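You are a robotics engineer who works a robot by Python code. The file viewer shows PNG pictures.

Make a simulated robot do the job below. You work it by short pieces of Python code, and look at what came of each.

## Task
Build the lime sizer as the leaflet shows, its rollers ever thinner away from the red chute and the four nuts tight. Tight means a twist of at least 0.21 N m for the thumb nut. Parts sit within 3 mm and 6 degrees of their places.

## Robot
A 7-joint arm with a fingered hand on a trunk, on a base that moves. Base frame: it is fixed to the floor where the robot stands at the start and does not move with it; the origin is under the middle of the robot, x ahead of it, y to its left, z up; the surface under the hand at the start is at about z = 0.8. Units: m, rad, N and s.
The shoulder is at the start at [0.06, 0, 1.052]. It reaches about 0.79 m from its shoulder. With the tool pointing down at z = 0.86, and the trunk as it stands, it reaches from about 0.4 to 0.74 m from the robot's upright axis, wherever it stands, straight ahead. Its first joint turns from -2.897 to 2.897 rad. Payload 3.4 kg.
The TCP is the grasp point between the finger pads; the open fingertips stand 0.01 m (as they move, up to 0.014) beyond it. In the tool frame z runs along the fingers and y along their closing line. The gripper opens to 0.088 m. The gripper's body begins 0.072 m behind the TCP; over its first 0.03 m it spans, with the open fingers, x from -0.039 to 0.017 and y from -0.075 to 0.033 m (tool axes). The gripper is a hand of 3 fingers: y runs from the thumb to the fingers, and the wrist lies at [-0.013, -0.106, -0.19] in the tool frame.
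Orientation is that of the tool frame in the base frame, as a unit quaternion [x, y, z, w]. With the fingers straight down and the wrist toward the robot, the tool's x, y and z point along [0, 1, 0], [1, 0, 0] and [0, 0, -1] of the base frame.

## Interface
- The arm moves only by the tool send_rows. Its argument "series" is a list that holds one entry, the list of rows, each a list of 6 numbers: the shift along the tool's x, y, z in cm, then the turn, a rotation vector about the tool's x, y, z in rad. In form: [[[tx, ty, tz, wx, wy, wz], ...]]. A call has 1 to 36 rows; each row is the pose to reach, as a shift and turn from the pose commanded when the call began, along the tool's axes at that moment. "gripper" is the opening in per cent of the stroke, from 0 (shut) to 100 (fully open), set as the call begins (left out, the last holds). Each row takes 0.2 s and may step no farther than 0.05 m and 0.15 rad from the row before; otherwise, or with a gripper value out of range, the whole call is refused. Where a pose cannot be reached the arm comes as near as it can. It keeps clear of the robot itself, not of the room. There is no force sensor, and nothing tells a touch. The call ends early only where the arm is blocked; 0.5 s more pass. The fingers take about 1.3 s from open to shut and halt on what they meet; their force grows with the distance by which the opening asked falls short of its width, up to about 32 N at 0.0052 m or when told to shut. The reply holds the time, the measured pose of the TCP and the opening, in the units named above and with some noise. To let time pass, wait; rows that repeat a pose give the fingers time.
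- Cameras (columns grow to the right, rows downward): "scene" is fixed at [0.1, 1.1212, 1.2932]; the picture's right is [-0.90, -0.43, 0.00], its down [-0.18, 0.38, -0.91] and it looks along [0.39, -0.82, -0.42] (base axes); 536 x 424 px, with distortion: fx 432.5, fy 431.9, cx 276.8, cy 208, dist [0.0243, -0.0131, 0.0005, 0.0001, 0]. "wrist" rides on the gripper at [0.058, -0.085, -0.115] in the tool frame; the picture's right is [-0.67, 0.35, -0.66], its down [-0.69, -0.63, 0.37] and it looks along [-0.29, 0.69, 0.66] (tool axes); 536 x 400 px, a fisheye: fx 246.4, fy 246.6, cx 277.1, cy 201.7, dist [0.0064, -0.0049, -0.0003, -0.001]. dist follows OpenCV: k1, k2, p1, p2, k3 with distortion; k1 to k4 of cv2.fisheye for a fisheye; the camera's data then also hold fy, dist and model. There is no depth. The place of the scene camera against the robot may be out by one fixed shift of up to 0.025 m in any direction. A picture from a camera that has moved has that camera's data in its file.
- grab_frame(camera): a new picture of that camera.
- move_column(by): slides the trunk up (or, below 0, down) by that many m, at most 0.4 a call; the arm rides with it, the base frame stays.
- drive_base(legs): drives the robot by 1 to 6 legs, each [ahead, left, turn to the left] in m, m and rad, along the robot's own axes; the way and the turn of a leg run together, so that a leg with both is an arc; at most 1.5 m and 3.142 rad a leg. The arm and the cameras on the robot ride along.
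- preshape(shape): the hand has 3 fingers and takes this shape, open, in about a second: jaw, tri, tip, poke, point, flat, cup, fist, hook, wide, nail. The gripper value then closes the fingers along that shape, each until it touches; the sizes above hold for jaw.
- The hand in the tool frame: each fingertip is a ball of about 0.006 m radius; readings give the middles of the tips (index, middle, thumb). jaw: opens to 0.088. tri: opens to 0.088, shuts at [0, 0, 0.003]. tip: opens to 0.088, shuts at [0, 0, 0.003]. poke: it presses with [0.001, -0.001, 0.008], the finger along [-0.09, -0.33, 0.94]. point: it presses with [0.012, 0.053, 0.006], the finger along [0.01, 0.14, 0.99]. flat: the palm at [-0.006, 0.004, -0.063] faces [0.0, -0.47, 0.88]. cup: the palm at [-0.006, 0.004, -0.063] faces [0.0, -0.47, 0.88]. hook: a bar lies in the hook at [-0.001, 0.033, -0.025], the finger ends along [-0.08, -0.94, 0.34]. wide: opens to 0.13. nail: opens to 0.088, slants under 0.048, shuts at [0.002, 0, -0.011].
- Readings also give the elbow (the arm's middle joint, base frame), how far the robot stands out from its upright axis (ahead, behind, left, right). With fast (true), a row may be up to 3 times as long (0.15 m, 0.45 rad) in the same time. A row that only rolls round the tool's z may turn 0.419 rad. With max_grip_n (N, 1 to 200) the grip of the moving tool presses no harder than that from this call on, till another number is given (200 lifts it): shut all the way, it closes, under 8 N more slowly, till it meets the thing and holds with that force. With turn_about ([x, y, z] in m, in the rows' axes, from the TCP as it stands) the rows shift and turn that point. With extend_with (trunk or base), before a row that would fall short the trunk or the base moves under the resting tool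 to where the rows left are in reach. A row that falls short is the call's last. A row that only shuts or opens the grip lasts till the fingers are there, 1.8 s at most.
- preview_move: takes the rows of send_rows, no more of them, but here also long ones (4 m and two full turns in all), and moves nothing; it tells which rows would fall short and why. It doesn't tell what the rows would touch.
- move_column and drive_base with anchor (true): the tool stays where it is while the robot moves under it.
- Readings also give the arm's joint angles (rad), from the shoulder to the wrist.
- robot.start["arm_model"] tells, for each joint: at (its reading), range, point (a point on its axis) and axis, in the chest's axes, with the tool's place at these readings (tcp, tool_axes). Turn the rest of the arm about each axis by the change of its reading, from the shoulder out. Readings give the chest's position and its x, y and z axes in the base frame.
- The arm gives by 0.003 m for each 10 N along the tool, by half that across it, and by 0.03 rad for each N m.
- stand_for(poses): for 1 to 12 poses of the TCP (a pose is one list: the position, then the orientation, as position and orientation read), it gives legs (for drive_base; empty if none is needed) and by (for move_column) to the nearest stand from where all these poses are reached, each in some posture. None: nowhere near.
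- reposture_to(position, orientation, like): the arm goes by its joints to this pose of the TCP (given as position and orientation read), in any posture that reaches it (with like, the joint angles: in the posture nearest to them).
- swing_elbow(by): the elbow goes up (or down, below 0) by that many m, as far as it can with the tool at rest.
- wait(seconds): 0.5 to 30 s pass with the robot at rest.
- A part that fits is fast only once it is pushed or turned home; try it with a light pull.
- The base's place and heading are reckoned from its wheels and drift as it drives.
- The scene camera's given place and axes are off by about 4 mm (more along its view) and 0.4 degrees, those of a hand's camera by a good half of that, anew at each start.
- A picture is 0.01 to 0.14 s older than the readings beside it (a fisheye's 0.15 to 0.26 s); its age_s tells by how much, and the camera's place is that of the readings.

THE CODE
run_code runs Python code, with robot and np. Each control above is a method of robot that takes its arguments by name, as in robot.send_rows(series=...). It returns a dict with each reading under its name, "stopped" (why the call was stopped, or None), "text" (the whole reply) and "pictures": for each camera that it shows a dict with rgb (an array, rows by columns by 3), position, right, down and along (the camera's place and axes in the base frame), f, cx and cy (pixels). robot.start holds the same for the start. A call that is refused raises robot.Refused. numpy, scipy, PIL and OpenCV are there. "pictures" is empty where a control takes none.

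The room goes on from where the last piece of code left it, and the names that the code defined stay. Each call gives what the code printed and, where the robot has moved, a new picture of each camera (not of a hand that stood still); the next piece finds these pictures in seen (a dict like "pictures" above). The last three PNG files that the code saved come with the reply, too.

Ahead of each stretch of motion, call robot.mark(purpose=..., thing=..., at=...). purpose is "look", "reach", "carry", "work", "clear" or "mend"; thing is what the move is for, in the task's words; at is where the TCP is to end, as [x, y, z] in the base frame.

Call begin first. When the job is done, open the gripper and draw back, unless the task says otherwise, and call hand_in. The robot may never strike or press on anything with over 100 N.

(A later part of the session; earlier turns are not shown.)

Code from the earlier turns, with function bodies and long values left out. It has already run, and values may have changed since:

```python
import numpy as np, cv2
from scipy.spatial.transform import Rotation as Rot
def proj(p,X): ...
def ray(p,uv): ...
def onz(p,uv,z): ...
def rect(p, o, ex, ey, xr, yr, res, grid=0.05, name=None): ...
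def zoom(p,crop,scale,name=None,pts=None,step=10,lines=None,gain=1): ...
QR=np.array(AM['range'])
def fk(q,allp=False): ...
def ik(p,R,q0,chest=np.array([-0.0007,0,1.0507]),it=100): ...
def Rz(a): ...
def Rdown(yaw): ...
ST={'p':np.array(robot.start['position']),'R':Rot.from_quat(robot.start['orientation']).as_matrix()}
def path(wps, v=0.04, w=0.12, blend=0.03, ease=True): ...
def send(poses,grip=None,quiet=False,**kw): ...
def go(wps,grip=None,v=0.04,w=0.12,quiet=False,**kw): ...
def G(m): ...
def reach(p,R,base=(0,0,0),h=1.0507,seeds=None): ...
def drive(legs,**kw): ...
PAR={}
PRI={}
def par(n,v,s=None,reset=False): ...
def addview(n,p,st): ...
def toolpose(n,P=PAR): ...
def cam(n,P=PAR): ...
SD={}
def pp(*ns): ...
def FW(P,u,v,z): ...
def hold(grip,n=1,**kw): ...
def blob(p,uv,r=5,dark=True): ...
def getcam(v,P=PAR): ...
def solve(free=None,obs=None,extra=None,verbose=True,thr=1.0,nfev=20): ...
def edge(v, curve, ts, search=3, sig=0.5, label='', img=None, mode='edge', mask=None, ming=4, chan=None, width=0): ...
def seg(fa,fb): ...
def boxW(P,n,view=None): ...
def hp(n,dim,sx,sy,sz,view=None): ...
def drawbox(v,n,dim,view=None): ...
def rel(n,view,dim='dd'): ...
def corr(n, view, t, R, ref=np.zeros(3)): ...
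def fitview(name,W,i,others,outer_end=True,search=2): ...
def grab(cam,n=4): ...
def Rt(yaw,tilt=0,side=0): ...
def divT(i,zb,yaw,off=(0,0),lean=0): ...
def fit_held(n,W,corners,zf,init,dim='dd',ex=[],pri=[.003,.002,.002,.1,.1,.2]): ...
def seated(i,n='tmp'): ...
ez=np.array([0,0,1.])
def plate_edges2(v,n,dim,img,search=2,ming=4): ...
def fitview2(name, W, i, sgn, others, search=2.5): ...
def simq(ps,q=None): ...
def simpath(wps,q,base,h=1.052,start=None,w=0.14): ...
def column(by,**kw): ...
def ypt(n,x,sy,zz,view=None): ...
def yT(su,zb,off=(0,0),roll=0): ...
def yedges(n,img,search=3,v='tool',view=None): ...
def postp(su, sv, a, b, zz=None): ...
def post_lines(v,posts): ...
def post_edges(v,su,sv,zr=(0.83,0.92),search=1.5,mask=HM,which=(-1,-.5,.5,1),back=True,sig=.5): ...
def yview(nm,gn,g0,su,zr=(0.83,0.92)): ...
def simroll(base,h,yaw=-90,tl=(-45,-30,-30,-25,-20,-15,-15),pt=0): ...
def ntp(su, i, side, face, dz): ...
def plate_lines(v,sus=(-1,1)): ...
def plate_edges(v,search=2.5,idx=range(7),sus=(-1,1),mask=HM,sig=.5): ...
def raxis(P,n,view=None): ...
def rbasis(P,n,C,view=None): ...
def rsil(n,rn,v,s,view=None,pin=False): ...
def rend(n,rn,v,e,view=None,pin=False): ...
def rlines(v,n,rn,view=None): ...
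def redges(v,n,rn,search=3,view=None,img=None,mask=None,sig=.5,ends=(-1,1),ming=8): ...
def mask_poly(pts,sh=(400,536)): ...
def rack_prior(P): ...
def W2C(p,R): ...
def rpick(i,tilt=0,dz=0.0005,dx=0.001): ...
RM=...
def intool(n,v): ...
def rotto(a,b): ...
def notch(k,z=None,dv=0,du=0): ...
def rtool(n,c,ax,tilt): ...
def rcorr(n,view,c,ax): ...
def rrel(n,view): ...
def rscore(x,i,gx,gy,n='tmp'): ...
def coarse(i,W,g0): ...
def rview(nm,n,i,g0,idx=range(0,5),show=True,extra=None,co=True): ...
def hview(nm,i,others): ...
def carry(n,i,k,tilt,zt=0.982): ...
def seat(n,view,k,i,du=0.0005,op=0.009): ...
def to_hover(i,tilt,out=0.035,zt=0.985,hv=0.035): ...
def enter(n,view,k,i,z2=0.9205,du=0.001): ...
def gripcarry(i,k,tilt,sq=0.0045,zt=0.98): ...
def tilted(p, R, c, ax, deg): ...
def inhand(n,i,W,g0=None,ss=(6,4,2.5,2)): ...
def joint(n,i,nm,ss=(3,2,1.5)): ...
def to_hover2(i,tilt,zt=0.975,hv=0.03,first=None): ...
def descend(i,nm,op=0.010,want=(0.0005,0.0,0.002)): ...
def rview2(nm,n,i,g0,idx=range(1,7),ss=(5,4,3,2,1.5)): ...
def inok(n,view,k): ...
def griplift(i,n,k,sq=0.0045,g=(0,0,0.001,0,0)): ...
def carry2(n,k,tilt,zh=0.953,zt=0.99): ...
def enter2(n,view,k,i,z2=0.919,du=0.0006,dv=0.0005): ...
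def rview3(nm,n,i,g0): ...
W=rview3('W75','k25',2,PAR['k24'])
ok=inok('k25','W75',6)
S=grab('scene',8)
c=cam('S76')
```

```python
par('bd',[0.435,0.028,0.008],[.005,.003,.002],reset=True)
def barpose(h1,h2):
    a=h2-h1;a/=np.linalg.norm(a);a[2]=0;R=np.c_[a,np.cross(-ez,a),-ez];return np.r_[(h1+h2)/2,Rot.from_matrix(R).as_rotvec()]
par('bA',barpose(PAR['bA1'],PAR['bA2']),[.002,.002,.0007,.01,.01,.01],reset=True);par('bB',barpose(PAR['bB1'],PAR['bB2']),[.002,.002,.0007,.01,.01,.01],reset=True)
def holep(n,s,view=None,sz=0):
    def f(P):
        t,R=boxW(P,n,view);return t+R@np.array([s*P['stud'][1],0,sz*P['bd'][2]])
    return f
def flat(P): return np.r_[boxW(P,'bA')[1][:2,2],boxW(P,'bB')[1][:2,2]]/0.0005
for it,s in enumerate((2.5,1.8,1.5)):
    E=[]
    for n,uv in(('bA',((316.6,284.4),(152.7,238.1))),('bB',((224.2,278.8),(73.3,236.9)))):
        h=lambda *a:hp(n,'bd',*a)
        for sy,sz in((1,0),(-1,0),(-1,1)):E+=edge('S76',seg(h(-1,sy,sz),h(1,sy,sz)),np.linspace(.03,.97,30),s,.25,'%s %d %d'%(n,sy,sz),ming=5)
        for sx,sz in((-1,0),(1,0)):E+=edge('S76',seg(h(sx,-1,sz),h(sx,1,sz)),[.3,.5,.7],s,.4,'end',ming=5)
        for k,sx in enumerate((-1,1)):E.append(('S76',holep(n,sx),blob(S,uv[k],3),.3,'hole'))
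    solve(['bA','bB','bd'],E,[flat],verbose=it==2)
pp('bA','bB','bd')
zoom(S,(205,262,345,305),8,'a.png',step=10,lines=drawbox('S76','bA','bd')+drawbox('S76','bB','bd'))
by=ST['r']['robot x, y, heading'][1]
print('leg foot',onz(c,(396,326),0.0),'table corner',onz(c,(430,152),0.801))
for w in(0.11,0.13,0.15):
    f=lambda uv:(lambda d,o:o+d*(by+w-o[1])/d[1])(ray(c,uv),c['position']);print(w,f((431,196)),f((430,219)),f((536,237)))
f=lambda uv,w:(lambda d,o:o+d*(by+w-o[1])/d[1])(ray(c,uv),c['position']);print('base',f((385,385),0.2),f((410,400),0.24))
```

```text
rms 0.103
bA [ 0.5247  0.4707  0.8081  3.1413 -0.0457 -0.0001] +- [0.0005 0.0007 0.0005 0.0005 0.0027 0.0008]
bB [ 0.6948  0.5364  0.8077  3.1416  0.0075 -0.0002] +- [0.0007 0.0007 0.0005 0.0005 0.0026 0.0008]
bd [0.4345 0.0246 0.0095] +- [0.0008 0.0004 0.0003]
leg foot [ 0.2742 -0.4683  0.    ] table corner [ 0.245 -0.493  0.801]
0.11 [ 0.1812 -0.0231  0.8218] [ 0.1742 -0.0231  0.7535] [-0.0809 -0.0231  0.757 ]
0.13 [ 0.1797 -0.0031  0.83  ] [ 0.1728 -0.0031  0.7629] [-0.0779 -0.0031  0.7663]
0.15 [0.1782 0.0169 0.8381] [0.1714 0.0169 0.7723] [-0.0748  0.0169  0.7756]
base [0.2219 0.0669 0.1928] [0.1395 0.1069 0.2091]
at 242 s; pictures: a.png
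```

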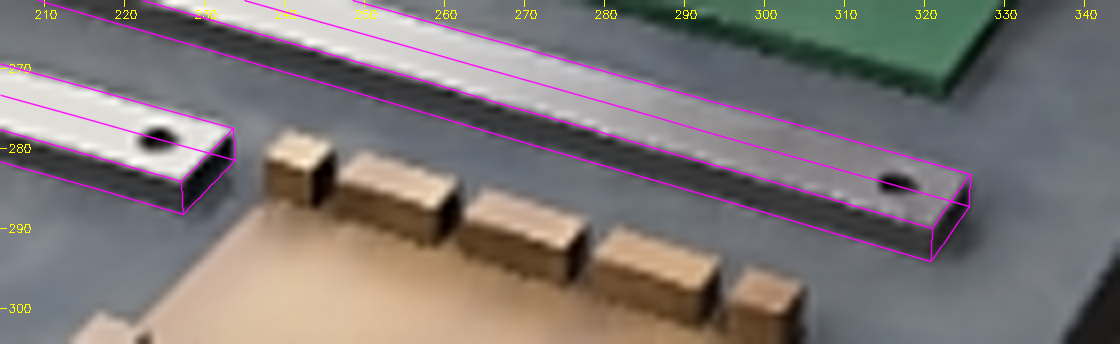

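```python
def simbars(base,h):
    q=simpath([(ST['p']+[0.005,-0.012,0.09],ST['R'])],ST['q'].copy(),(0,-0.136,0),1.0205)
    p=ST['p']+[0.005+base[0],-0.012+base[1]+0.133,0.09+h-1.0205];R=ST['R']
    a=np.array([0.525,0.471,0.81]);Ra=Rt(-90);print('pickA');q=simpath([(a+[0,0,0.08],Ra),(a,Ra)],q,base,h,start=(p,R))
    n=FW(PAR,-0.07,0,0.93);f=FW(PAR,0.07,0,0.93);R0=Rt(0)
    print('near');q=simpath([(a+[0,0,0.18],Ra),((0.47,0.33,1.01),Rt(-30)),(n+[0.02,0.02,0.08],R0),(n,R0)],q,base,h,start=(a,Ra))
    b=np.array([0.695,0.536,0.81]);Rb=Rt(92);print('pickB');q=simpath([(n+[0,0,0.08],R0),((0.55,0.42,1.0),Rt(60)),(b+[0,0,0.08],Rb),(b,Rb)],q,base,h,start=(n,R0))
    print('far');q=simpath([(b+[0,0,0.05],Rb),((0.56,0.55,0.99),Rb),((0.52,0.42,1.01),Rt(20)),(f+[0,0.02,0.08],R0),(f,R0)],q,base,h,start=(b,Rb))
    return q
qb=simbars((0.11,0.39,0),1.085)
```

```text
q [ 1.78 -0.63  1.82  1.72  0.23  1.42  1.44] err 0.0 elb [0.13 0.02 1.23] minz 1.2 margin [1.03 0.72 0.62 0.74 2.52 0.58 1.54] step 0.07
pickA
  q [ 1.82 -1.15  2.14  1.85  0.44  0.93  1.8 ] err 0.0001 elb [0.26 0.62 1.17] minz 1.17 margin [1.04 0.31 0.42 0.67 2.42 0.65 1.21] step 0.11
near
  q [ 0.16  0.3  -1.24  2.36  1.23  0.99 -2.23] err 0.0109 elb [0.25 0.35 1.33] minz 1.19 margin [1.06 0.35 0.46 0.   1.63 0.75 0.77] step 0.47
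pickB
  q [-0.25  1.28 -0.39  0.89  1.13  1.21 -1.98] err 0.0001 elb [0.42 0.44 1.13] minz 1.13 margin [2.43 0.78 1.22 0.18 1.73 0.73 0.88] step 0.49
far
  q [ 0.03  0.52 -1.03  2.1   1.44  0.92 -1.94] err 0.0001 elb [0.31 0.36 1.3 ] minz 1.14 margin [2.21 0.83 1.11 0.17 1.42 0.75 0.98] step 0.45
at 242 s; pictures: none, as the robot has not moved
```

```python
base=(0.11,0.39,0);h=1.085
def simbars2(q,yawA):
    a=np.array([0.525,0.471,0.81]);Ra=Rt(yawA);q=reach(a+[0,0,0.08],Ra,base,h,[q])[0][0];print('start',q);q0=q.copy()
    q=simpath([(a,Ra)],q,base,h,start=(a+[0,0,0.08],Ra))
    n=FW(PAR,-0.07,0,0.93);f=FW(PAR,0.07,0,0.93);R0=Rt(0)
    print('near');q=simpath([(a+[0.01,0,0.18],Ra),((0.53,0.30,1.01),Rt(yawA*0.45)),((0.47,0.17,1.01),R0),(n+[0.01,0.0,0.08],R0),(n,R0)],q,base,h,start=(a,Ra))
    b=np.array([0.695,0.536,0.81]);Rb=Rt(92);print('pickB');q=simpath([(n+[0,0,0.08],R0),((0.50,0.2,1.02),Rt(20)),((0.6,0.45,0.98),Rt(70)),(b+[0,0,0.08],Rb),(b,Rb)],q,base,h,start=(n,R0))
    print('far');q=simpath([(b+[0,0,0.05],Rb),((0.58,0.55,0.99),Rb),((0.54,0.42,1.01),Rt(20)),(f+[0.03,0.1,0.08],R0),(f+[0,0,0.07],R0),(f,R0)],q,base,h,start=(b,Rb))
    return q0
qs=np.array([1.78,-0.63,1.82,1.72,0.23,1.42,1.44])
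for yawA,seed in((-90,[-1.0,0.7,-0.9,1.85,0.44,0.93,1.8]),(-90,[-0.3,0.6,0.0,1.85,-0.4,0.9,2.2]),(90,[0.2,0.7,0.0,1.9,0.8,0.9,-1.9])):
    q0=simbars2(np.array(seed),yawA)
    T=np.array([fk(qs+(q0-qs)*t)[0]+[0.11,0.39,h] for t in np.linspace(0,1,11)]);print('reposture tool path\n',np.round(T[::2],3))
```

```text
start [-1.31  0.84 -1.    1.89  0.11  1.03  1.93]
  q [-1.21  1.03 -0.85  1.85  0.21  0.88  1.96] err 0.0 elb [0.28 0.6  1.2 ] minz 1.2 margin [1.61 1.03 1.64 0.68 2.65 1.06 1.04] step 0.1
near
  q [-1.23 -0.13 -2.57  2.36  0.92  0.73 -2.04] err 0.0001 elb [0.17 0.33 1.34] minz 1.21 margin [0.61 1.08 0.   0.2  1.95 0.75 0.96] step 0.75
pickB
  q [-2.86 -1.39 -2.33  0.89 -0.18  1.01 -1.54] err 0.0001 elb [0.43 0.34 1.11] minz 1.11 margin [0.   0.08 0.   0.22 1.96 0.95 1.01] step 0.25
far
  q [-1.2  -0.59 -2.01  2.1  -0.02  0.36 -0.95] err 0.0001 elb [0.14 0.23 1.29] minz 1.12 margin [0.01 0.12 0.24 0.23 2.3  0.98 1.48] step 0.43
reposture tool path
 [[0.524 0.478 1.025]
 [0.526 0.508 1.132]
 [0.537 0.51  1.118]
 [0.533 0.524 1.002]
 [0.504 0.504 0.888]
 [0.525 0.468 0.89 ]]
start [-0.56  0.54 -0.07  1.89 -0.57  1.14  2.45]
  q [-0.56  0.76 -0.08  1.85 -0.6   0.98  2.55] err 0.0 elb [0.35 0.5  1.25] minz 1.25 margin [2.3  1.3  2.48 0.68 2.26 0.96 0.45] step 0.12
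near
  q [-0.41 -0.94 -1.59  2.36 -0.61  0.59 -0.79] err 0.0001 elb [-0.01  0.28  1.24] minz 1.24 margin [2.12 0.53 0.98 0.2  2.01 0.63 0.48] step 0.44
pickB
  q [-2.8  -1.47 -2.14  0.89 -0.42  1.03 -1.45] err 0.0001 elb [0.43 0.33 1.09] minz 1.09 margin [0.06 0.   0.43 0.22 2.25 0.88 1.55] step 0.25
far
  q [-1.14 -0.67 -1.93  2.1  -0.27  0.37 -0.74] err 0.0001 elb [0.13 0.22 1.28] minz 1.11 margin [0.07 0.04 0.44 0.23 2.45 0.95 1.58] step 0.25
reposture tool path
 [[0.524 0.478 1.025]
 [0.526 0.49  1.11 ]
 [0.532 0.481 1.125]
 [0.544 0.479 1.067]
 [0.539 0.484 0.97 ]
 [0.524 0.471 0.889]]
start [ 0.19  0.46  0.13  2.02  0.81  0.87 -2.21]
  q [ 0.22  0.71  0.16  1.97  0.89  0.73 -2.39] err 0.0 elb [0.36 0.36 1.26] minz 1.26 margin [2.64 1.35 2.41 0.56 1.98 1.21 0.61] step 0.12
near
  q [ 0.77  0.13 -0.59  2.36  1.06  0.82 -2.13] err 0.0001 elb [0.2  0.34 1.34] minz 1.27 margin [2.09 1.35 1.97 0.21 1.81 0.9  0.66] step 0.21
pickB
  q [-0.03  1.25  0.08  0.89  0.66  1.07 -1.86] err 0.0001 elb [0.43 0.4  1.14] minz 1.14 margin [2.1  0.81 1.96 0.22 1.89 0.87 0.97] step 0.25
far
  q [ 0.53  0.33 -0.45  2.1   1.2   0.68 -1.86] err 0.0001 elb [0.26 0.32 1.32] minz 1.15 margin [2.33 0.87 2.06 0.23 1.66 0.9  1.15] step 0.22
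reposture tool path
 [[0.524 0.478 1.025]
 [0.514 0.504 1.091]
 [0.511 0.499 1.114]
 [0.523 0.485 1.082]
 [0.536 0.479 1.   ]
 [0.526 0.469 0.89 ]]
at 242 s; pictures: none, as the robot has not moved
```

```python
def sim3a(base,h):
    q=simpath([(ST['p']+[0.005,-0.012,0.04],ST['R']),(ST['p']+[0.03,-0.012,0.095],ST['R'])],ST['q'].copy(),(0,-0.136,0),1.0205)
    p=ST['p']+[0.03+base[0],-0.012+base[1]+0.133,0.095+h-1.0205];R=ST['R'];print(p)
    a=np.array([0.525,0.471,0.81]);Ra=Rt(-90);print('pickA');q=simpath([((0.52,0.45,0.99),Ra),(a+[0,0,0.08],Ra),(a,Ra)],q,base,h,start=(p,R))
    f=FW(PAR,0.07,0,0.93);R0=Rt(0)
    print('far');q=simpath([(a+[0,0,0.19],Ra),((0.53,0.40,1.01),Rt(-45)),(f+[0.02,0.12,0.08],R0),(f+[0,0,0.06],R0),(f,R0)],q,base,h,start=(a,Ra));return q
for b in((0.0,0.27,0),(0.04,0.24,0),(0.08,0.22,0)):
    print(b);sim3a(b,1.085)
```

```text
(0.0, 0.27, 0)
  q [ 1.91 -0.69  1.88  1.6   0.26  1.47  1.4 ] err 0.0 elb [0.15 0.02 1.22] minz 1.21 margin [0.95 0.73 0.63 0.74 2.53 0.54 1.55] step 0.11
[0.437  0.3552 1.0292]
pickA
  q [ 2.21 -1.47  2.22  0.79  0.4   1.46  2.03] err 0.0001 elb [0.24 0.47 1.09] minz 1.09 margin [0.65 0.   0.35 0.75 2.4  0.36 0.97] step 0.24
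far
  q [ 2.86 -0.44  2.3   2.08  1.43  0.55 -1.59] err 0.0001 elb [0.19 0.28 1.31] minz 1.1 margin [0.   0.05 0.12 0.49 1.43 0.28 0.99] step 0.51
(0.04, 0.24, 0)
  q [ 1.91 -0.69  1.88  1.6   0.26  1.47  1.4 ] err 0.0 elb [0.15 0.02 1.22] minz 1.21 margin [0.95 0.73 0.63 0.74 2.53 0.54 1.55] step 0.11
[0.477  0.3252 1.0292]
pickA
  q [ 2.03 -1.44  2.15  0.95  0.49  1.45  2.05] err 0.0001 elb [0.24 0.46 1.1 ] minz 1.1 margin [0.83 0.02 0.41 0.91 2.37 0.38 0.95] step 0.17
far
  q [ 0.94  0.19  0.51  2.28  1.03  0.19 -1.41] err 0.0001 elb [0.16 0.19 1.34] minz 1.11 margin [0.85 0.07 0.43 0.28 1.83 0.29 0.97] step 0.53
(0.08, 0.22, 0)
  q [ 1.91 -0.69  1.88  1.6   0.26  1.47  1.4 ] err 0.0 elb [0.15 0.02 1.22] minz 1.21 margin [0.95 0.73 0.63 0.74 2.53 0.54 1.55] step 0.11
[0.517  0.3052 1.0292]
pickA
  q [ 1.89 -1.39  2.16  1.1   0.5   1.43  2.08] err 0.0001 elb [0.25 0.46 1.11] minz 1.11 margin [0.98 0.07 0.41 0.98 2.36 0.39 0.92] step 0.13
far
  q [-0.06  0.02 -0.51  2.46  1.38  0.26 -1.7 ] err 0.0001 elb [0.18 0.21 1.34] minz 1.12 margin [0.99 0.11 0.43 0.1  1.49 0.31 0.94] step 0.46
at 242 s; pictures: none, as the robot has not moved
```

```python
def simx(wps,q,base,h,start,w=0.14):
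    sv=(ST['p'],ST['R']);ST['p'],ST['R']=np.array(start[0],float),start[1];ps=path(wps,w=w);ST['p'],ST['R']=sv
    Rb=Rz(base[2]);c=np.array([base[0],base[1],h]);Q=[q];er=0;ez_=9
    for a,b in ps:
        q,e=ik(Rb.T@(a-c),Rb.T@b,q,np.zeros(3));Q.append(q);er=max(er,e);ez_=min(ez_,fk(q,True)[2][3][2]+h)
    Q=np.array(Q);return q,er,np.abs(np.diff(Q,axis=0)).max(),np.minimum(Q-QR[:,0],QR[:,1]-Q).min(),np.abs(np.diff(Q,axis=0)).sum(),ez_
a=np.array([0.525,0.471,0.81]);Ra=Rt(-90);f=FW(PAR,0.07,0,0.93);R0=Rt(0)
wA=[(a,Ra),(a+[0,0,0.19],Ra),((0.53,0.40,1.01),Rt(-45)),(f+[0.02,0.12,0.08],R0),(f+[0,0,0.06],R0),(f,R0)]
for base,h in(((0.11,0.39,0),1.085),((0.04,0.3,0),1.02),((0.04,0.3,0),0.95),((0.0,0.36,0),0.98)):
    for seed in([1.8,-1.2,2.0,1.5,0.5,1.2,1.9],[1.3,-1.2,1.4,1.5,1.0,1.2,1.7],[-1.3,0.84,-1.0,1.9,0.1,1.0,1.9],[-0.56,0.54,-0.07,1.89,-0.57,1.14,2.45],[0.2,0.7,0.7,1.89,-1.2,1.4,2.8]):
        q,e=ik(a+[0,0,0.08]-[base[0],base[1],h],Ra,seed,np.zeros(3))
        r=simx(wA,q,base,h,(a+[0,0,0.08],Ra));print(base,h,np.round(q,2),round(e,3),'->',np.round(r[0],2),np.round(r[1:],2))
```

```text
(0.11, 0.39, 0) 1.085 [ 1.69 -1.06  1.92  1.89  0.41  1.09  1.7 ] 0.0 -> [ 0.46  0.33 -0.52  2.11  1.23  0.7  -1.87] [ 0.    0.5   0.15 14.7   1.17]
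(0.11, 0.39, 0) 1.085 [ 1.61 -1.4   1.69  1.89  0.79  1.26  1.43] 0.0 -> [ 1.    0.29  0.06  2.11  1.03  0.57 -1.76] [ 0.    0.39  0.   11.97  1.1 ]
(0.11, 0.39, 0) 1.085 [-1.31  0.84 -1.    1.89  0.11  1.03  1.93] 0.0 -> [-1.65 -0.34 -2.55  2.11  0.78  0.46 -1.59] [ 0.    0.71  0.   14.5   1.21]
(0.11, 0.39, 0) 1.085 [-0.56  0.54 -0.07  1.89 -0.57  1.14  2.45] 0.0 -> [-1.08 -0.8  -1.82  2.11 -0.63  0.42 -0.45] [ 0.    0.4   0.15 11.31  1.26]
(0.11, 0.39, 0) 1.085 [ 0.18  0.71  0.81  1.89 -1.01  1.42  2.74] 0.0 -> [ 0.15  0.43 -0.87  2.11  1.36  0.82 -1.92] [ 0.    0.53  0.15 17.15  1.23]
(0.04, 0.3, 0) 1.02 [ 1.91 -1.13  1.95  1.26  0.39  1.5   1.79] 0.0 -> [ 0.85  0.1   0.25  2.11  0.71  0.48 -1.14] [ 0.    0.41  0.24 12.29  1.09]
(0.04, 0.3, 0) 1.02 [ 1.86 -1.37  1.63  1.26  0.71  1.61  1.62] 0.0 -> [ 1.24  0.12  0.66  2.11  0.62  0.46 -1.07] [ 0.    0.26  0.01 10.2   1.04]
(0.04, 0.3, 0) 1.02 [-1.13  0.98 -0.94  1.26  0.15  1.46  1.93] 0.0 -> [-1.25 -1.   -1.46  2.11 -1.22  0.75  0.32] [ 0.    0.3   0.33 10.06  1.12]
(0.04, 0.3, 0) 1.02 [-0.6   0.76 -0.02  1.26 -0.5   1.53  2.31] 0.0 -> [-0.25  0.15 -0.89  2.11  0.94  0.57 -1.3 ] [ 0.    0.43  0.26 11.69  1.16]
(0.04, 0.3, 0) 1.02 [-0.11  0.92  0.8   1.26 -1.01  1.76  2.56] 0.0 -> [ 0.77  0.1   0.18  2.11  0.73  0.48 -1.15] [ 0.    0.46  0.06 13.83  1.13]
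(0.04, 0.3, 0) 0.95 [ 1.93 -1.04  1.88  1.16  0.33  1.64  1.74] 0.0 -> [ 0.83 -0.01  0.23  1.99  0.55  0.68 -0.93] [ 0.    0.34  0.11 12.12  1.05]
(0.04, 0.3, 0) 0.95 [ 1.89 -1.26  1.56  1.16  0.64  1.74  1.57] 0.0 -> [ 1.21 -0.02  0.6   1.99  0.56  0.68 -0.93] [ 0.    0.24  0.05 10.31  1.  ]
(0.04, 0.3, 0) 0.95 [-1.13  0.9  -1.    1.16  0.11  1.62  1.87] 0.0 -> [-1.25 -1.04 -1.26  1.99 -1.13  0.98  0.27] [ 0.    0.26  0.12 10.1   1.08]
(0.04, 0.3, 0) 0.95 [-0.61  0.68 -0.03  1.16 -0.5   1.69  2.23] 0.0 -> [-0.29 -0.02 -0.89  1.99  0.52  0.67 -0.9 ] [ 0.    0.34  0.06 10.82  1.12]
(0.04, 0.3, 0) 0.95 [-0.12  0.82  0.82  1.16 -0.98  1.89  2.45] 0.0 -> [ 0.19 -0.02 -0.41  1.99  0.54  0.67 -0.91] [ 0.    0.47  0.   12.46  1.09]
(0.0, 0.36, 0) 0.98 [ 2.08 -1.09  1.91  1.18  0.35  1.51  1.65] 0.0 -> [ 2.86 -0.55  1.93  1.75  1.22  0.98 -1.35] [ 0.    0.46  0.   12.26  1.07]
(0.0, 0.36, 0) 0.98 [ 2.04 -1.3   1.6   1.18  0.67  1.6   1.49] 0.0 -> [ 2.86 -0.55  1.93  1.75  1.22  0.98 -1.35] [ 0.    0.31  0.   11.46  1.02]
(0.0, 0.36, 0) 0.98 [-0.98  0.95 -0.98  1.18  0.11  1.48  1.78] 0.0 -> [-0.15  0.43 -1.    1.75  1.07  0.88 -1.29] [ 0.    0.43  0.29 11.79  1.1 ]
(0.0, 0.36, 0) 0.98 [-0.49  0.73 -0.07  1.18 -0.52  1.55  2.13] 0.0 -> [ 0.37  0.28 -0.34  1.75  0.75  0.72 -1.12] [ 0.    0.41  0.22 10.8   1.13]
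(0.0, 0.36, 0) 0.98 [-0.01  0.86  0.77  1.18 -1.04  1.77  2.35] 0.0 -> [ 1.49  0.43  0.99  1.75 -0.    0.6  -0.61] [ 0.    0.41  0.03 11.88  1.11]
at 242 s; pictures: none, as the robot has not moved
```

```python
base,h=(0.11,0.39,0),1.085
q=simx([(ST['p']+[0.005,-0.012,0.04],ST['R']),(ST['p']+[0.01,-0.012,0.095],ST['R'])],ST['q'].copy(),(0,-0.136,0),1.0205,(ST['p'],ST['R']))[0]
p=ST['p']+[0.01+0.11,-0.012+0.39+0.133,0.095+h-1.0205]
q1=simx([(a+[0,0,0.08],Ra),(a,Ra)],q,base,h,(p,ST['R']));print(np.round(q1[0],2),np.round(q1[1:],2));q1=q1[0]
for nm,wps in dict(
 A=[(a+[0,0,0.19],Ra),((0.53,0.40,1.01),Rt(-45)),(f+[0.02,0.12,0.08],R0),(f+[0,0,0.06],R0),(f,R0)],
 B=[(a+[0.02,0,0.18],Ra),((0.62,0.50,1.0),Rt(-45)),((0.60,0.40,1.0),R0),(f+[0.05,0.1,0.07],R0),(f+[0,0,0.06],R0),(f,R0)],
 C=[(a+[0.02,0,0.17],Ra),((0.60,0.48,0.99),Rt(-60)),((0.60,0.33,0.995),Rt(-25)),(f+[0.06,0.06,0.065],R0),(f+[0,0,0.06],R0),(f,R0)],
 D=[(a+[0.02,0,0.18],Ra),((0.55,0.30,1.0),Rt(-70)),(f+[0.03,0.03,0.07],Rt(-35)),(f+[0,0,0.06],R0),(f,R0)]).items():
    r=simx(wps,q1,base,h,(a,Ra),w=0.11);print(nm,np.round(r[0],2),np.round(r[1:],2))
```

```text
[ 1.82 -1.16  2.14  1.84  0.45  0.93  1.8 ] [0.   0.11 0.31 2.34 1.17]
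A [ 0.39  0.34 -0.6   2.11  1.25  0.72 -1.88] [ 0.    0.41  0.14 14.78  1.18]
B [ 2.86 -1.28  1.57  2.13  1.95  1.58 -1.85] [ 0.01  0.52  0.   15.07  1.16]
C [ 2.86 -1.28  1.57  2.13  1.95  1.58 -1.85] [ 0.01  0.61  0.   14.74  1.16]
D [ 1.84  0.49  0.99  2.11  0.31  0.37 -1.22] [ 0.    0.41  0.31 10.89  1.18]
at 242 s; pictures: none, as the robot has not moved
```

```python
p0,R0=ST['p'].copy(),ST['R']
go([(p0-0.03*R0[:,2],R0,0.018),(p0+[0.012,-0.008,0.097],Rt(-90,-8),0.035)])
robot.mark(purpose='reach',thing='first grey bar',at=[0.525,0.471,0.81])
column(0.066)
W=grab('wrist',3);addview('W77',W,2)
drive([[0.11,0.522,0.0]])
```

```text
t 243.9 stopped None pos [0.4172, -0.0429, 0.9691] cmd [ 0.419  -0.0438  0.9667] dp mm [-1.8  0.9  2.4] drot deg [-0.08  0.37 -0.16] gap 0.0243 
 q [1.599, -0.679, 1.703, 1.782, 0.176, 1.349, 1.669] base [0.0002, -0.1331, 0.0] chest [0.0014, -0.1347, 1.0222]
t 245.3 stopped None pos [0.4177, -0.0438, 1.0335] cmd [ 0.419  -0.0438  1.0327] dp mm [-1.3  0.   0.8] drot deg [-0.08  0.36 -0.04] gap 0.0243 
 q [1.602, -0.675, 1.709, 1.782, 0.171, 1.347, 1.67] base [0.0002, -0.1331, 0.0] chest [0.0016, -0.1339, 1.0874]
t 248.6 stopped None pos [0.5283, 0.4579, 1.033] cmd [0.5283 0.4579 1.033 ] dp mm [0. 0. 0.] drot deg [0. 0. 0.] gap 0.0243 
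 q [1.6, -0.675, 1.709, 1.78, 0.171, 1.349, 1.67] base [0.114, 0.3706, -0.015] chest [0.1103, 0.3711, 1.0877]
at 249 s; pictures: scene, wrist
```

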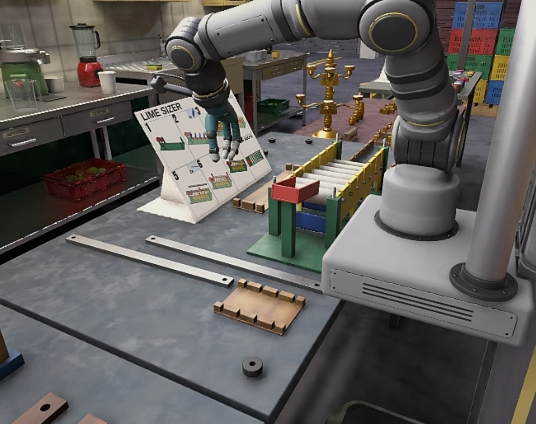

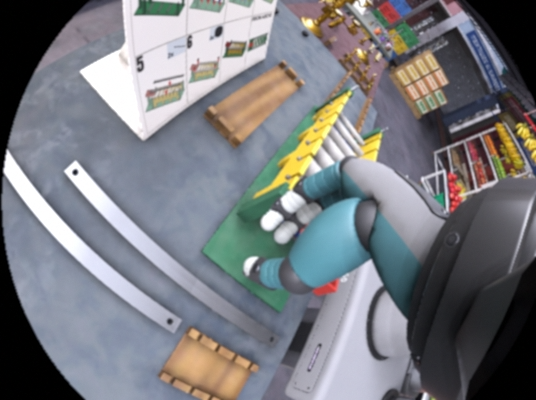

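```python
W=grab('wrist',5);par('st3',PAR['st2'].copy(),[.01,.01,.02,.002],reset=True);ST['st']=3;addview('W78',W,3)
o78=[('W78',holep('bA',1),blob(W,(73,171),3),.4,'A+'),('W78',holep('bA',-1),blob(W,(272,340),2),.6,'A-'),('W78',holep('bB',-1),blob(W,(170,321),3),.4,'B-')]
solve(['st3'],o78,[])
def bedges(v,n,search=3,view=None,img=None,mask=RM,sig=.4,ts=np.linspace(.02,.98,30),ming=6,sides=False):
    h=lambda *a:hp(n,'bd',*a,view);E=[];t,R=boxW(PAR,n,view);C=R.T@(getcam(v)['position']-t)
    for sy in(-1,1):
        E+=edge(v,seg(h(-1,sy,0),h(1,sy,0)),ts,search,sig,n+' top%d'%sy,img=img,mask=mask,ming=ming)
        if sides and C[1]*sy>0.04:E+=edge(v,seg(h(-1,sy,1),h(1,sy,1)),ts,search,sig*2,n+' bot%d'%sy,img=img,mask=mask,ming=ming)
    for sx in(-1,1):E+=edge(v,seg(h(sx,-1,0),h(sx,1,0)),[.25,.5,.75],search,sig,n+' end%d'%sx,img=img,mask=mask,ming=ming)
    return E
for it,s in enumerate((3,2,1.5)):
    E=o78+bedges('W78','bA',s)+bedges('W78','bB',s)+plate_edges('W78',s,mask=RM,sig=.8)
    solve(['st3','v_W78'],E,[],verbose=it==2,thr=1.5)
pp('st3','v_W78')
zoom(W,(0,60,400,400),2.7,'a.png',step=0,lines=drawbox('W78','bA','bd')+drawbox('W78','bB','bd')+plate_lines('W78'))
```

```text
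rms 0.197
rms 0.585
   edge W78 lip-1 5 -1 1 -1.22 0.0
   edge W78 side-1 6 -1 4 1.19 0.05
   edge W78 top1 0 1 1 0.96 0.0
   edge W78 side1 1 -1 4 1.38 1.01
   edge W78 side1 2 -1 4 1.22 0.12
   edge W78 side1 3 -1 4 1.12 0.15
st3 [ 0.0023  0.0028  0.0082 -0.0007] +- [0.0008 0.0007 0.0017 0.0007]
v_W78 [ 0.      0.     -0.0001 -0.0031 -0.0013  0.0001] +- [0.0006 0.0006 0.0006 0.0012 0.0013 0.0015]
at 249 s; pictures: a.png
```

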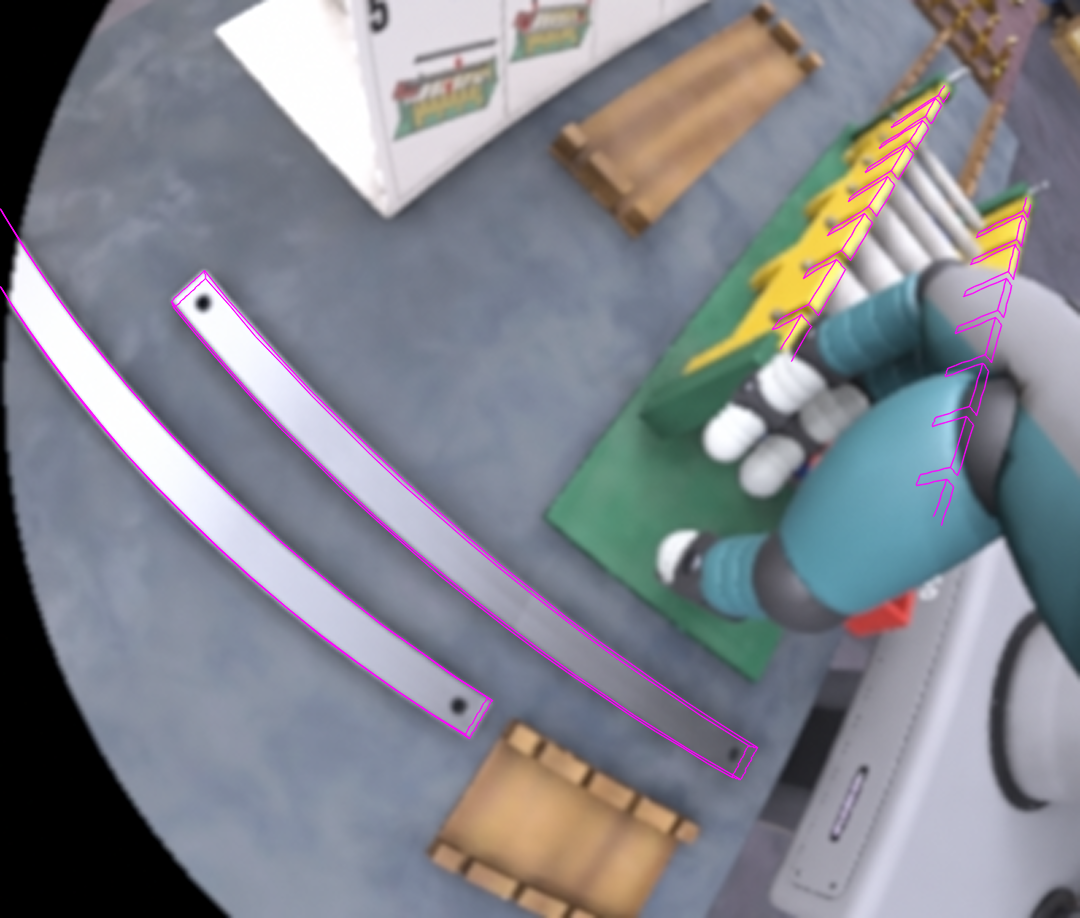

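```python
def bpick(n,yaw,z):
    t,R=boxW(PAR,n);ya=np.degrees(np.arctan2(R[1,0],R[0,0]));return W2C(np.r_[t[:2],z],Rdown(ya+yaw))
p,R=bpick('bA',-90,0.835);print(p)
ps=path([(p+[0,0,0.03],R,0.04),(p,R,0.015)]);ps.append(ps[-1]);simq(ps);send(ps,G(0.036))
def btool(n,v):
    t,R=toolpose(v);tb,Rb=boxW(PAR,n);Rr=R.T@Rb
    if Rr[0,0]<0:Rr=Rr@np.diag([-1,-1,1])
    return np.r_[R.T@(tb-t),Rot.from_matrix(Rr).as_rotvec()]
def holeobs(v,n,W,view=None,ss=(-1,1),r=(2,4)):
    E=[]
    for s in ss:
        uv=proj(getcam(v),holep(n,s,view)(PAR))
        if 5<uv[0]<530 and 5<uv[1]<394 and not RM[int(uv[1]),int(uv[0])] and np.hypot(uv[0]-277,uv[1]-202)<265:
            d=np.linalg.norm(getcam(v)['position']-holep(n,s,view)(PAR));E.append((v,holep(n,s,view),blob(W,uv,3 if d>0.26 else 4),.5,'hole%d'%s))
    return E
def bview(nm,n,others=()):
    W=grab('wrist',4);addview(nm,W,ST['st']);PRI['v_'+nm]=(np.zeros(6),np.array([.002]*3+[.003]*3))
    for it,s in enumerate((6,4,2.5,1.5)):
        E=bedges(nm,n,s)+(holeobs(nm,n,W) if it else [])
        for o in others:E+=bedges(nm,o,s,sig=1.)
        solve(['v_'+nm],E,[],verbose=it==3)
    print(PAR['v_'+nm],SD['v_'+nm],btool(n,nm))
    zoom(W,(0,0,536,400),2,'a.png',step=0,lines=sum([drawbox(nm,o,'bd') for o in(n,)+tuple(others)],[]));return W
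W=bview('W79','bA',('bB',))
```

```text
[0.5251 0.467  0.8357]
sim: q end [ 1.78 -1.1   2.12  1.82  0.39  1.    1.84] max err 0.0 elbow end [0.252 0.599 1.19 ] min elbow z 1.19 max step 0.09
t 250.7 stopped None pos [0.5249, 0.4663, 0.8366] cmd [0.5251 0.467  0.8357] dp mm [-0.2 -0.7  0.9] drot deg [0.   0.   0.07] gap 0.0357 
 q [1.773, -1.101, 2.112, 1.829, 0.398, 1.005, 1.833] base [0.114, 0.3705, -0.015] chest [0.1112, 0.3698, 1.0884]
rms 0.413
   W79 hole-1 [371.9 356.7] [ 0.6 -1.4]
   edge W79 bB top1 15 0.74 0.14
[ 0.002   0.0012  0.0005 -0.0001  0.0012  0.0011] [0.0005 0.0002 0.0002 0.0029 0.0017 0.0013] [-0.0021  0.0006  0.0285  0.0027  0.0003  0.003 ]
at 251 s; pictures: scene, wrist, a.png
```

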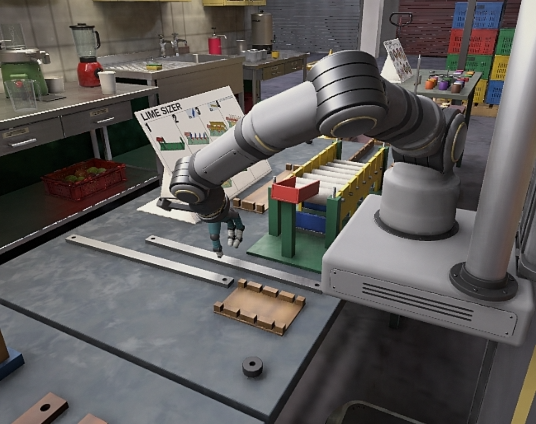

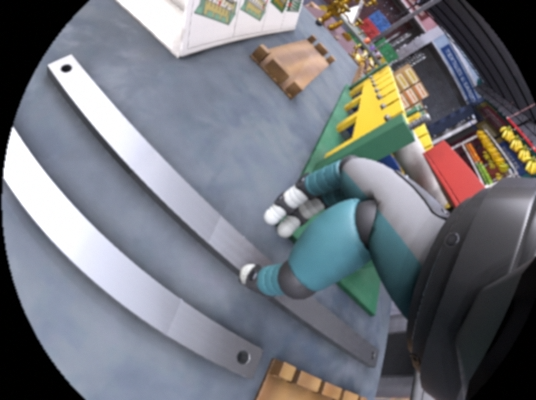

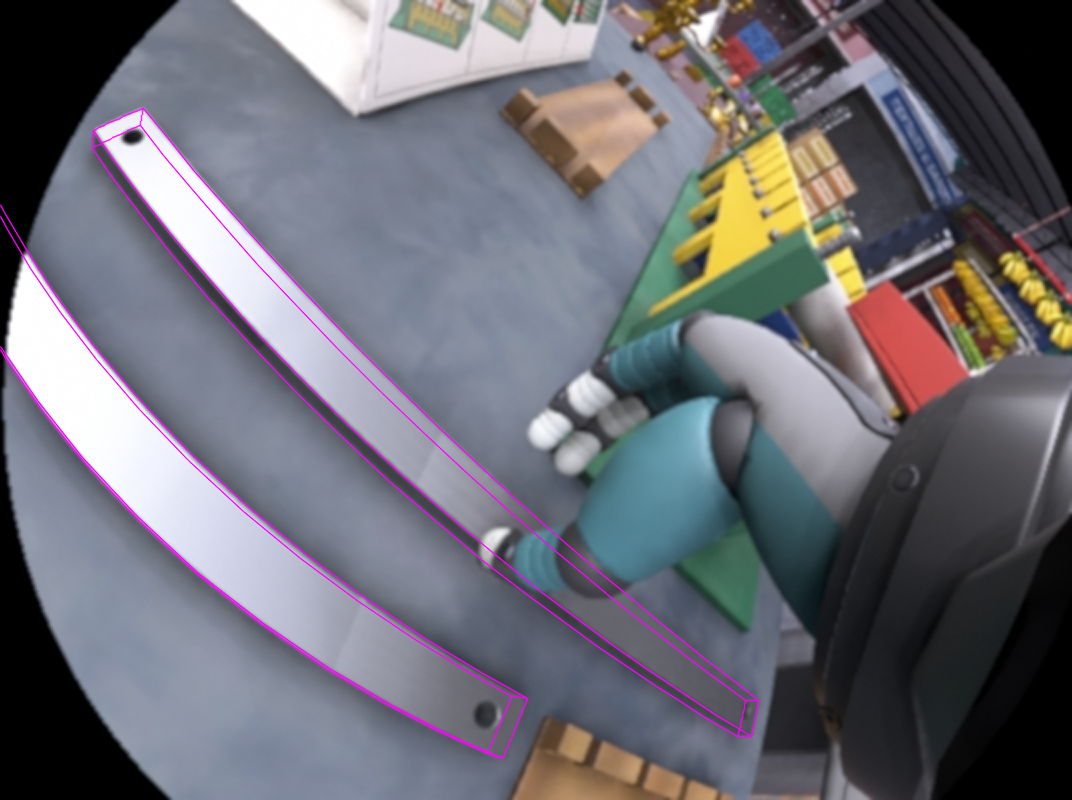

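```python
c=cam('W79');t,R=boxW(PAR,'bA')
rect(c,t+R@np.array([0,-PAR['bd'][1]/2,0]),R[:,0],ez,(0.02,0.12),(0.015,-0.02),0.0001,0.005,'a.png')
tb,Rb=boxW(PAR,'bB')
rect(c,tb,Rb[:,0],-Rb[:,1],(-0.225,-0.165),(0.02,-0.02),0.00008,0.005,'b.png')
rect(c,t,R[:,0],-R[:,1],(0.165,0.225),(0.02,-0.02),0.00008,0.005,'c.png')
```

```text
at 251 s; pictures: a.png, b.png, c.png
```

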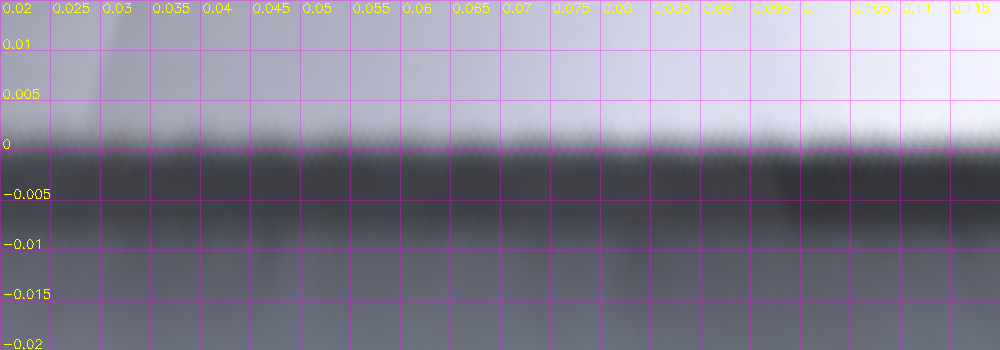

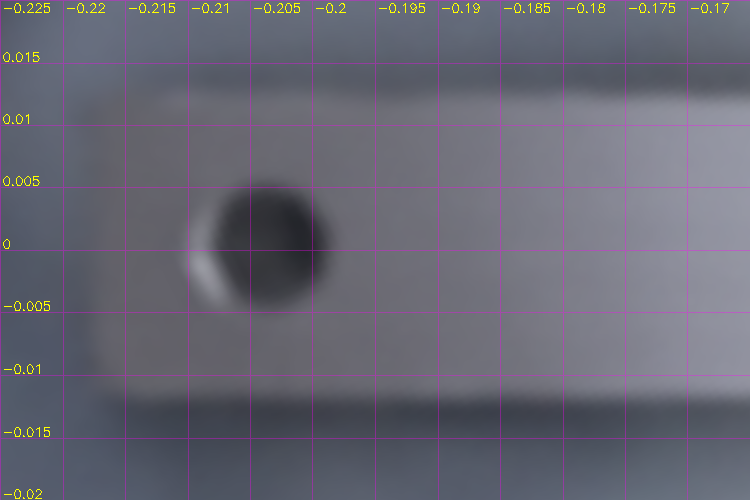

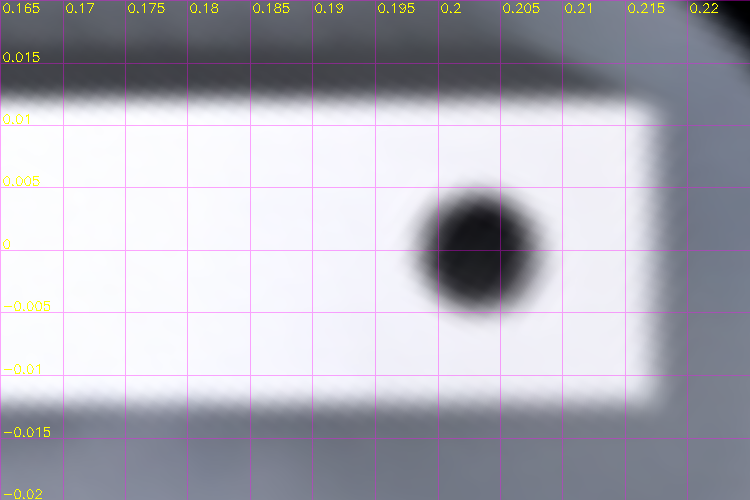

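```python
PAR['bd']=np.array([0.4348,0.0243,0.008])
x=btool('bA','W79');R=ST['R'];p=ST['p']+R@(x[:3]-[-0.0007,0,-0.0007])
send(path([(p+[0,0,0.008],R,0.011),(p,R,0.004)])+[(p,R)]);print(ST['r']['fingertips'])
W=bview('W80','bA',('bB',))
S=grab('scene',4);zoom(S,(195,225,275,285),11,'b.png',step=0)
```

```text
t 252.5 stopped None pos [0.5242, 0.4648, 0.81] cmd [0.5237 0.4665 0.8065] dp mm [ 0.5 -1.7  3.5] drot deg [-0.11  0.    0.07] gap 0.036 
 q [1.799, -1.164, 2.161, 1.812, 0.438, 0.962, 1.845] base [0.114, 0.3705, -0.015] chest [0.1109, 0.3698, 1.0884]
[[0.0054, 0.0234, 0.0028], [-0.01, 0.0237, 0.0027], [-0.0001, -0.0241, 0.0019]]
rms 0.315
   W80 hole-1 [393.1 355.6] [ 0.9 -0.6]
[ 0.0003 -0.     -0.0015 -0.0002  0.001   0.0018] [0.0014 0.0002 0.0004 0.0029 0.0019 0.0015] [ 0.0003 -0.0011 -0.0003  0.0036 -0.0007  0.0035]
at 252 s; pictures: scene, wrist, a.png, b.png
```

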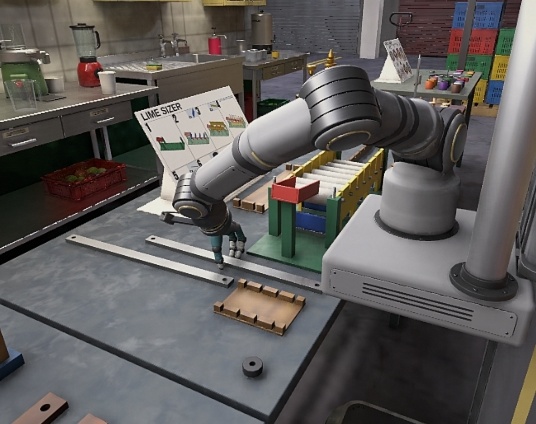

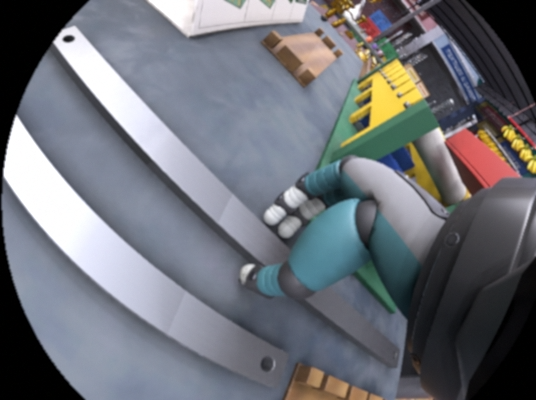

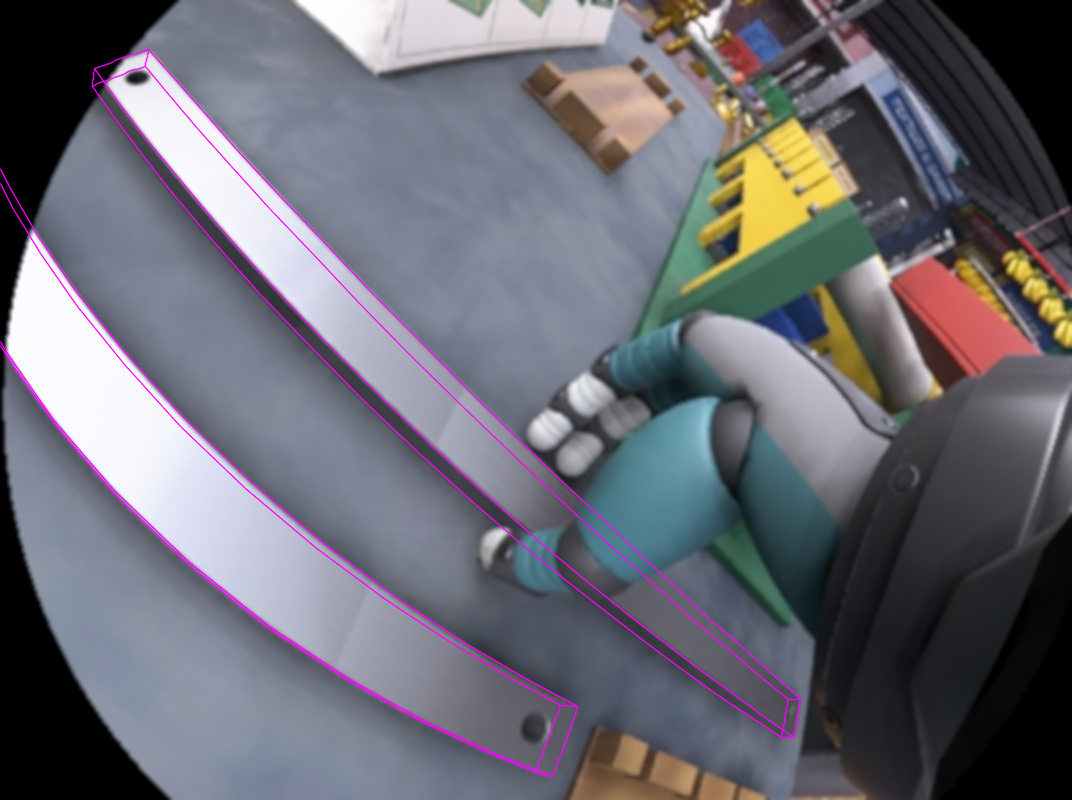

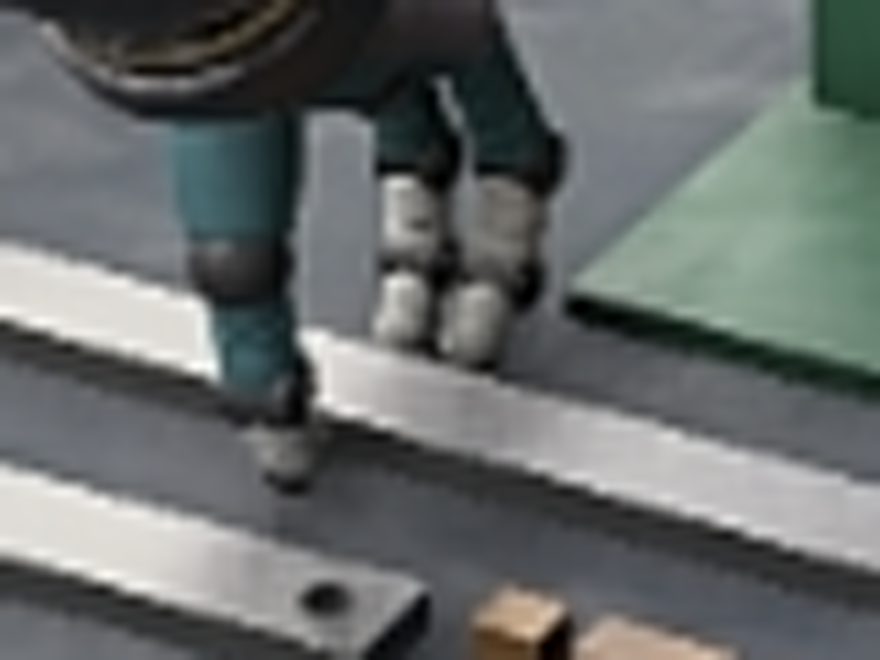

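```python
hold(0);print(ST['r']['fingertips'])
robot.mark(purpose='carry',thing='first grey bar',at=[0.478,0.122,0.935])
p,R=ST['p'],ST['R'];send(path([(p+[0,0,0.028],R,0.007)]));print(ST['r']['fingertips'])
def binhand(n,W,g0,ss=(6,4,2.5,1.5)):
    par(n,g0,[.003,.002,.002,.1,.1,.1],reset=True)
    for it,s in enumerate(ss):
        E=bedges('tool',n,s,img=W['rgb'],sides=it>1)+(holeobs('tool',n,W,ss=(1,)) if it>1 else [])
        solve([n],E,[],verbose=it==len(ss)-1)
    print(n,np.round(PAR[n][:3]*1000,1),np.round(np.degrees(PAR[n][3:]),2),'sd',np.round(SD[n][:3]*1000,1),np.round(np.degrees(SD[n][3:]),2))
W=grab('wrist',3);binhand('b1',W,btool('bA','W80'))
zoom(W,(0,0,536,400),2,'a.png',step=0,lines=drawbox('tool','b1','bd'))
S=grab('scene',4);zoom(S,(135,200,335,300),5,'b.png',step=0)
```

```text
t 253.3 stopped None pos [0.5233, 0.4658, 0.8112] cmd [0.5237 0.4665 0.8065] dp mm [-0.4 -0.7  4.7] drot deg [-0.   -0.11  0.07] gap 0.0202 
 q [1.799, -1.161, 2.159, 1.813, 0.44, 0.96, 1.843] base [0.114, 0.3705, -0.015] chest [0.1108, 0.3699, 1.0884]
[[0.0051, 0.0166, 0.0045], [-0.0091, 0.0172, 0.0021], [-0.0001, -0.0194, 0.003]]
t 254.9 stopped None pos [0.5224, 0.465, 0.835] cmd [0.5237 0.4665 0.8345] dp mm [-1.3 -1.5  0.5] drot deg [-0.11  0.    0.07] gap 0.0139 
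 q [1.765, -1.11, 2.107, 1.838, 0.414, 1.002, 1.824] base [0.114, 0.3705, -0.015] chest [0.1114, 0.3699, 1.0884]
[[0.0053, 0.0136, 0.0033], [-0.0098, 0.0151, 0.0034], [-0.0008, -0.0162, 0.002]]
rms 0.28
b1 [ 0.5 -1.3 -1. ] [ 2.8  -0.07 -3.27] sd [2.7 0.8 1.1] [1.08 0.34 0.26]
at 255 s; pictures: scene, wrist, a.png, b.png
```

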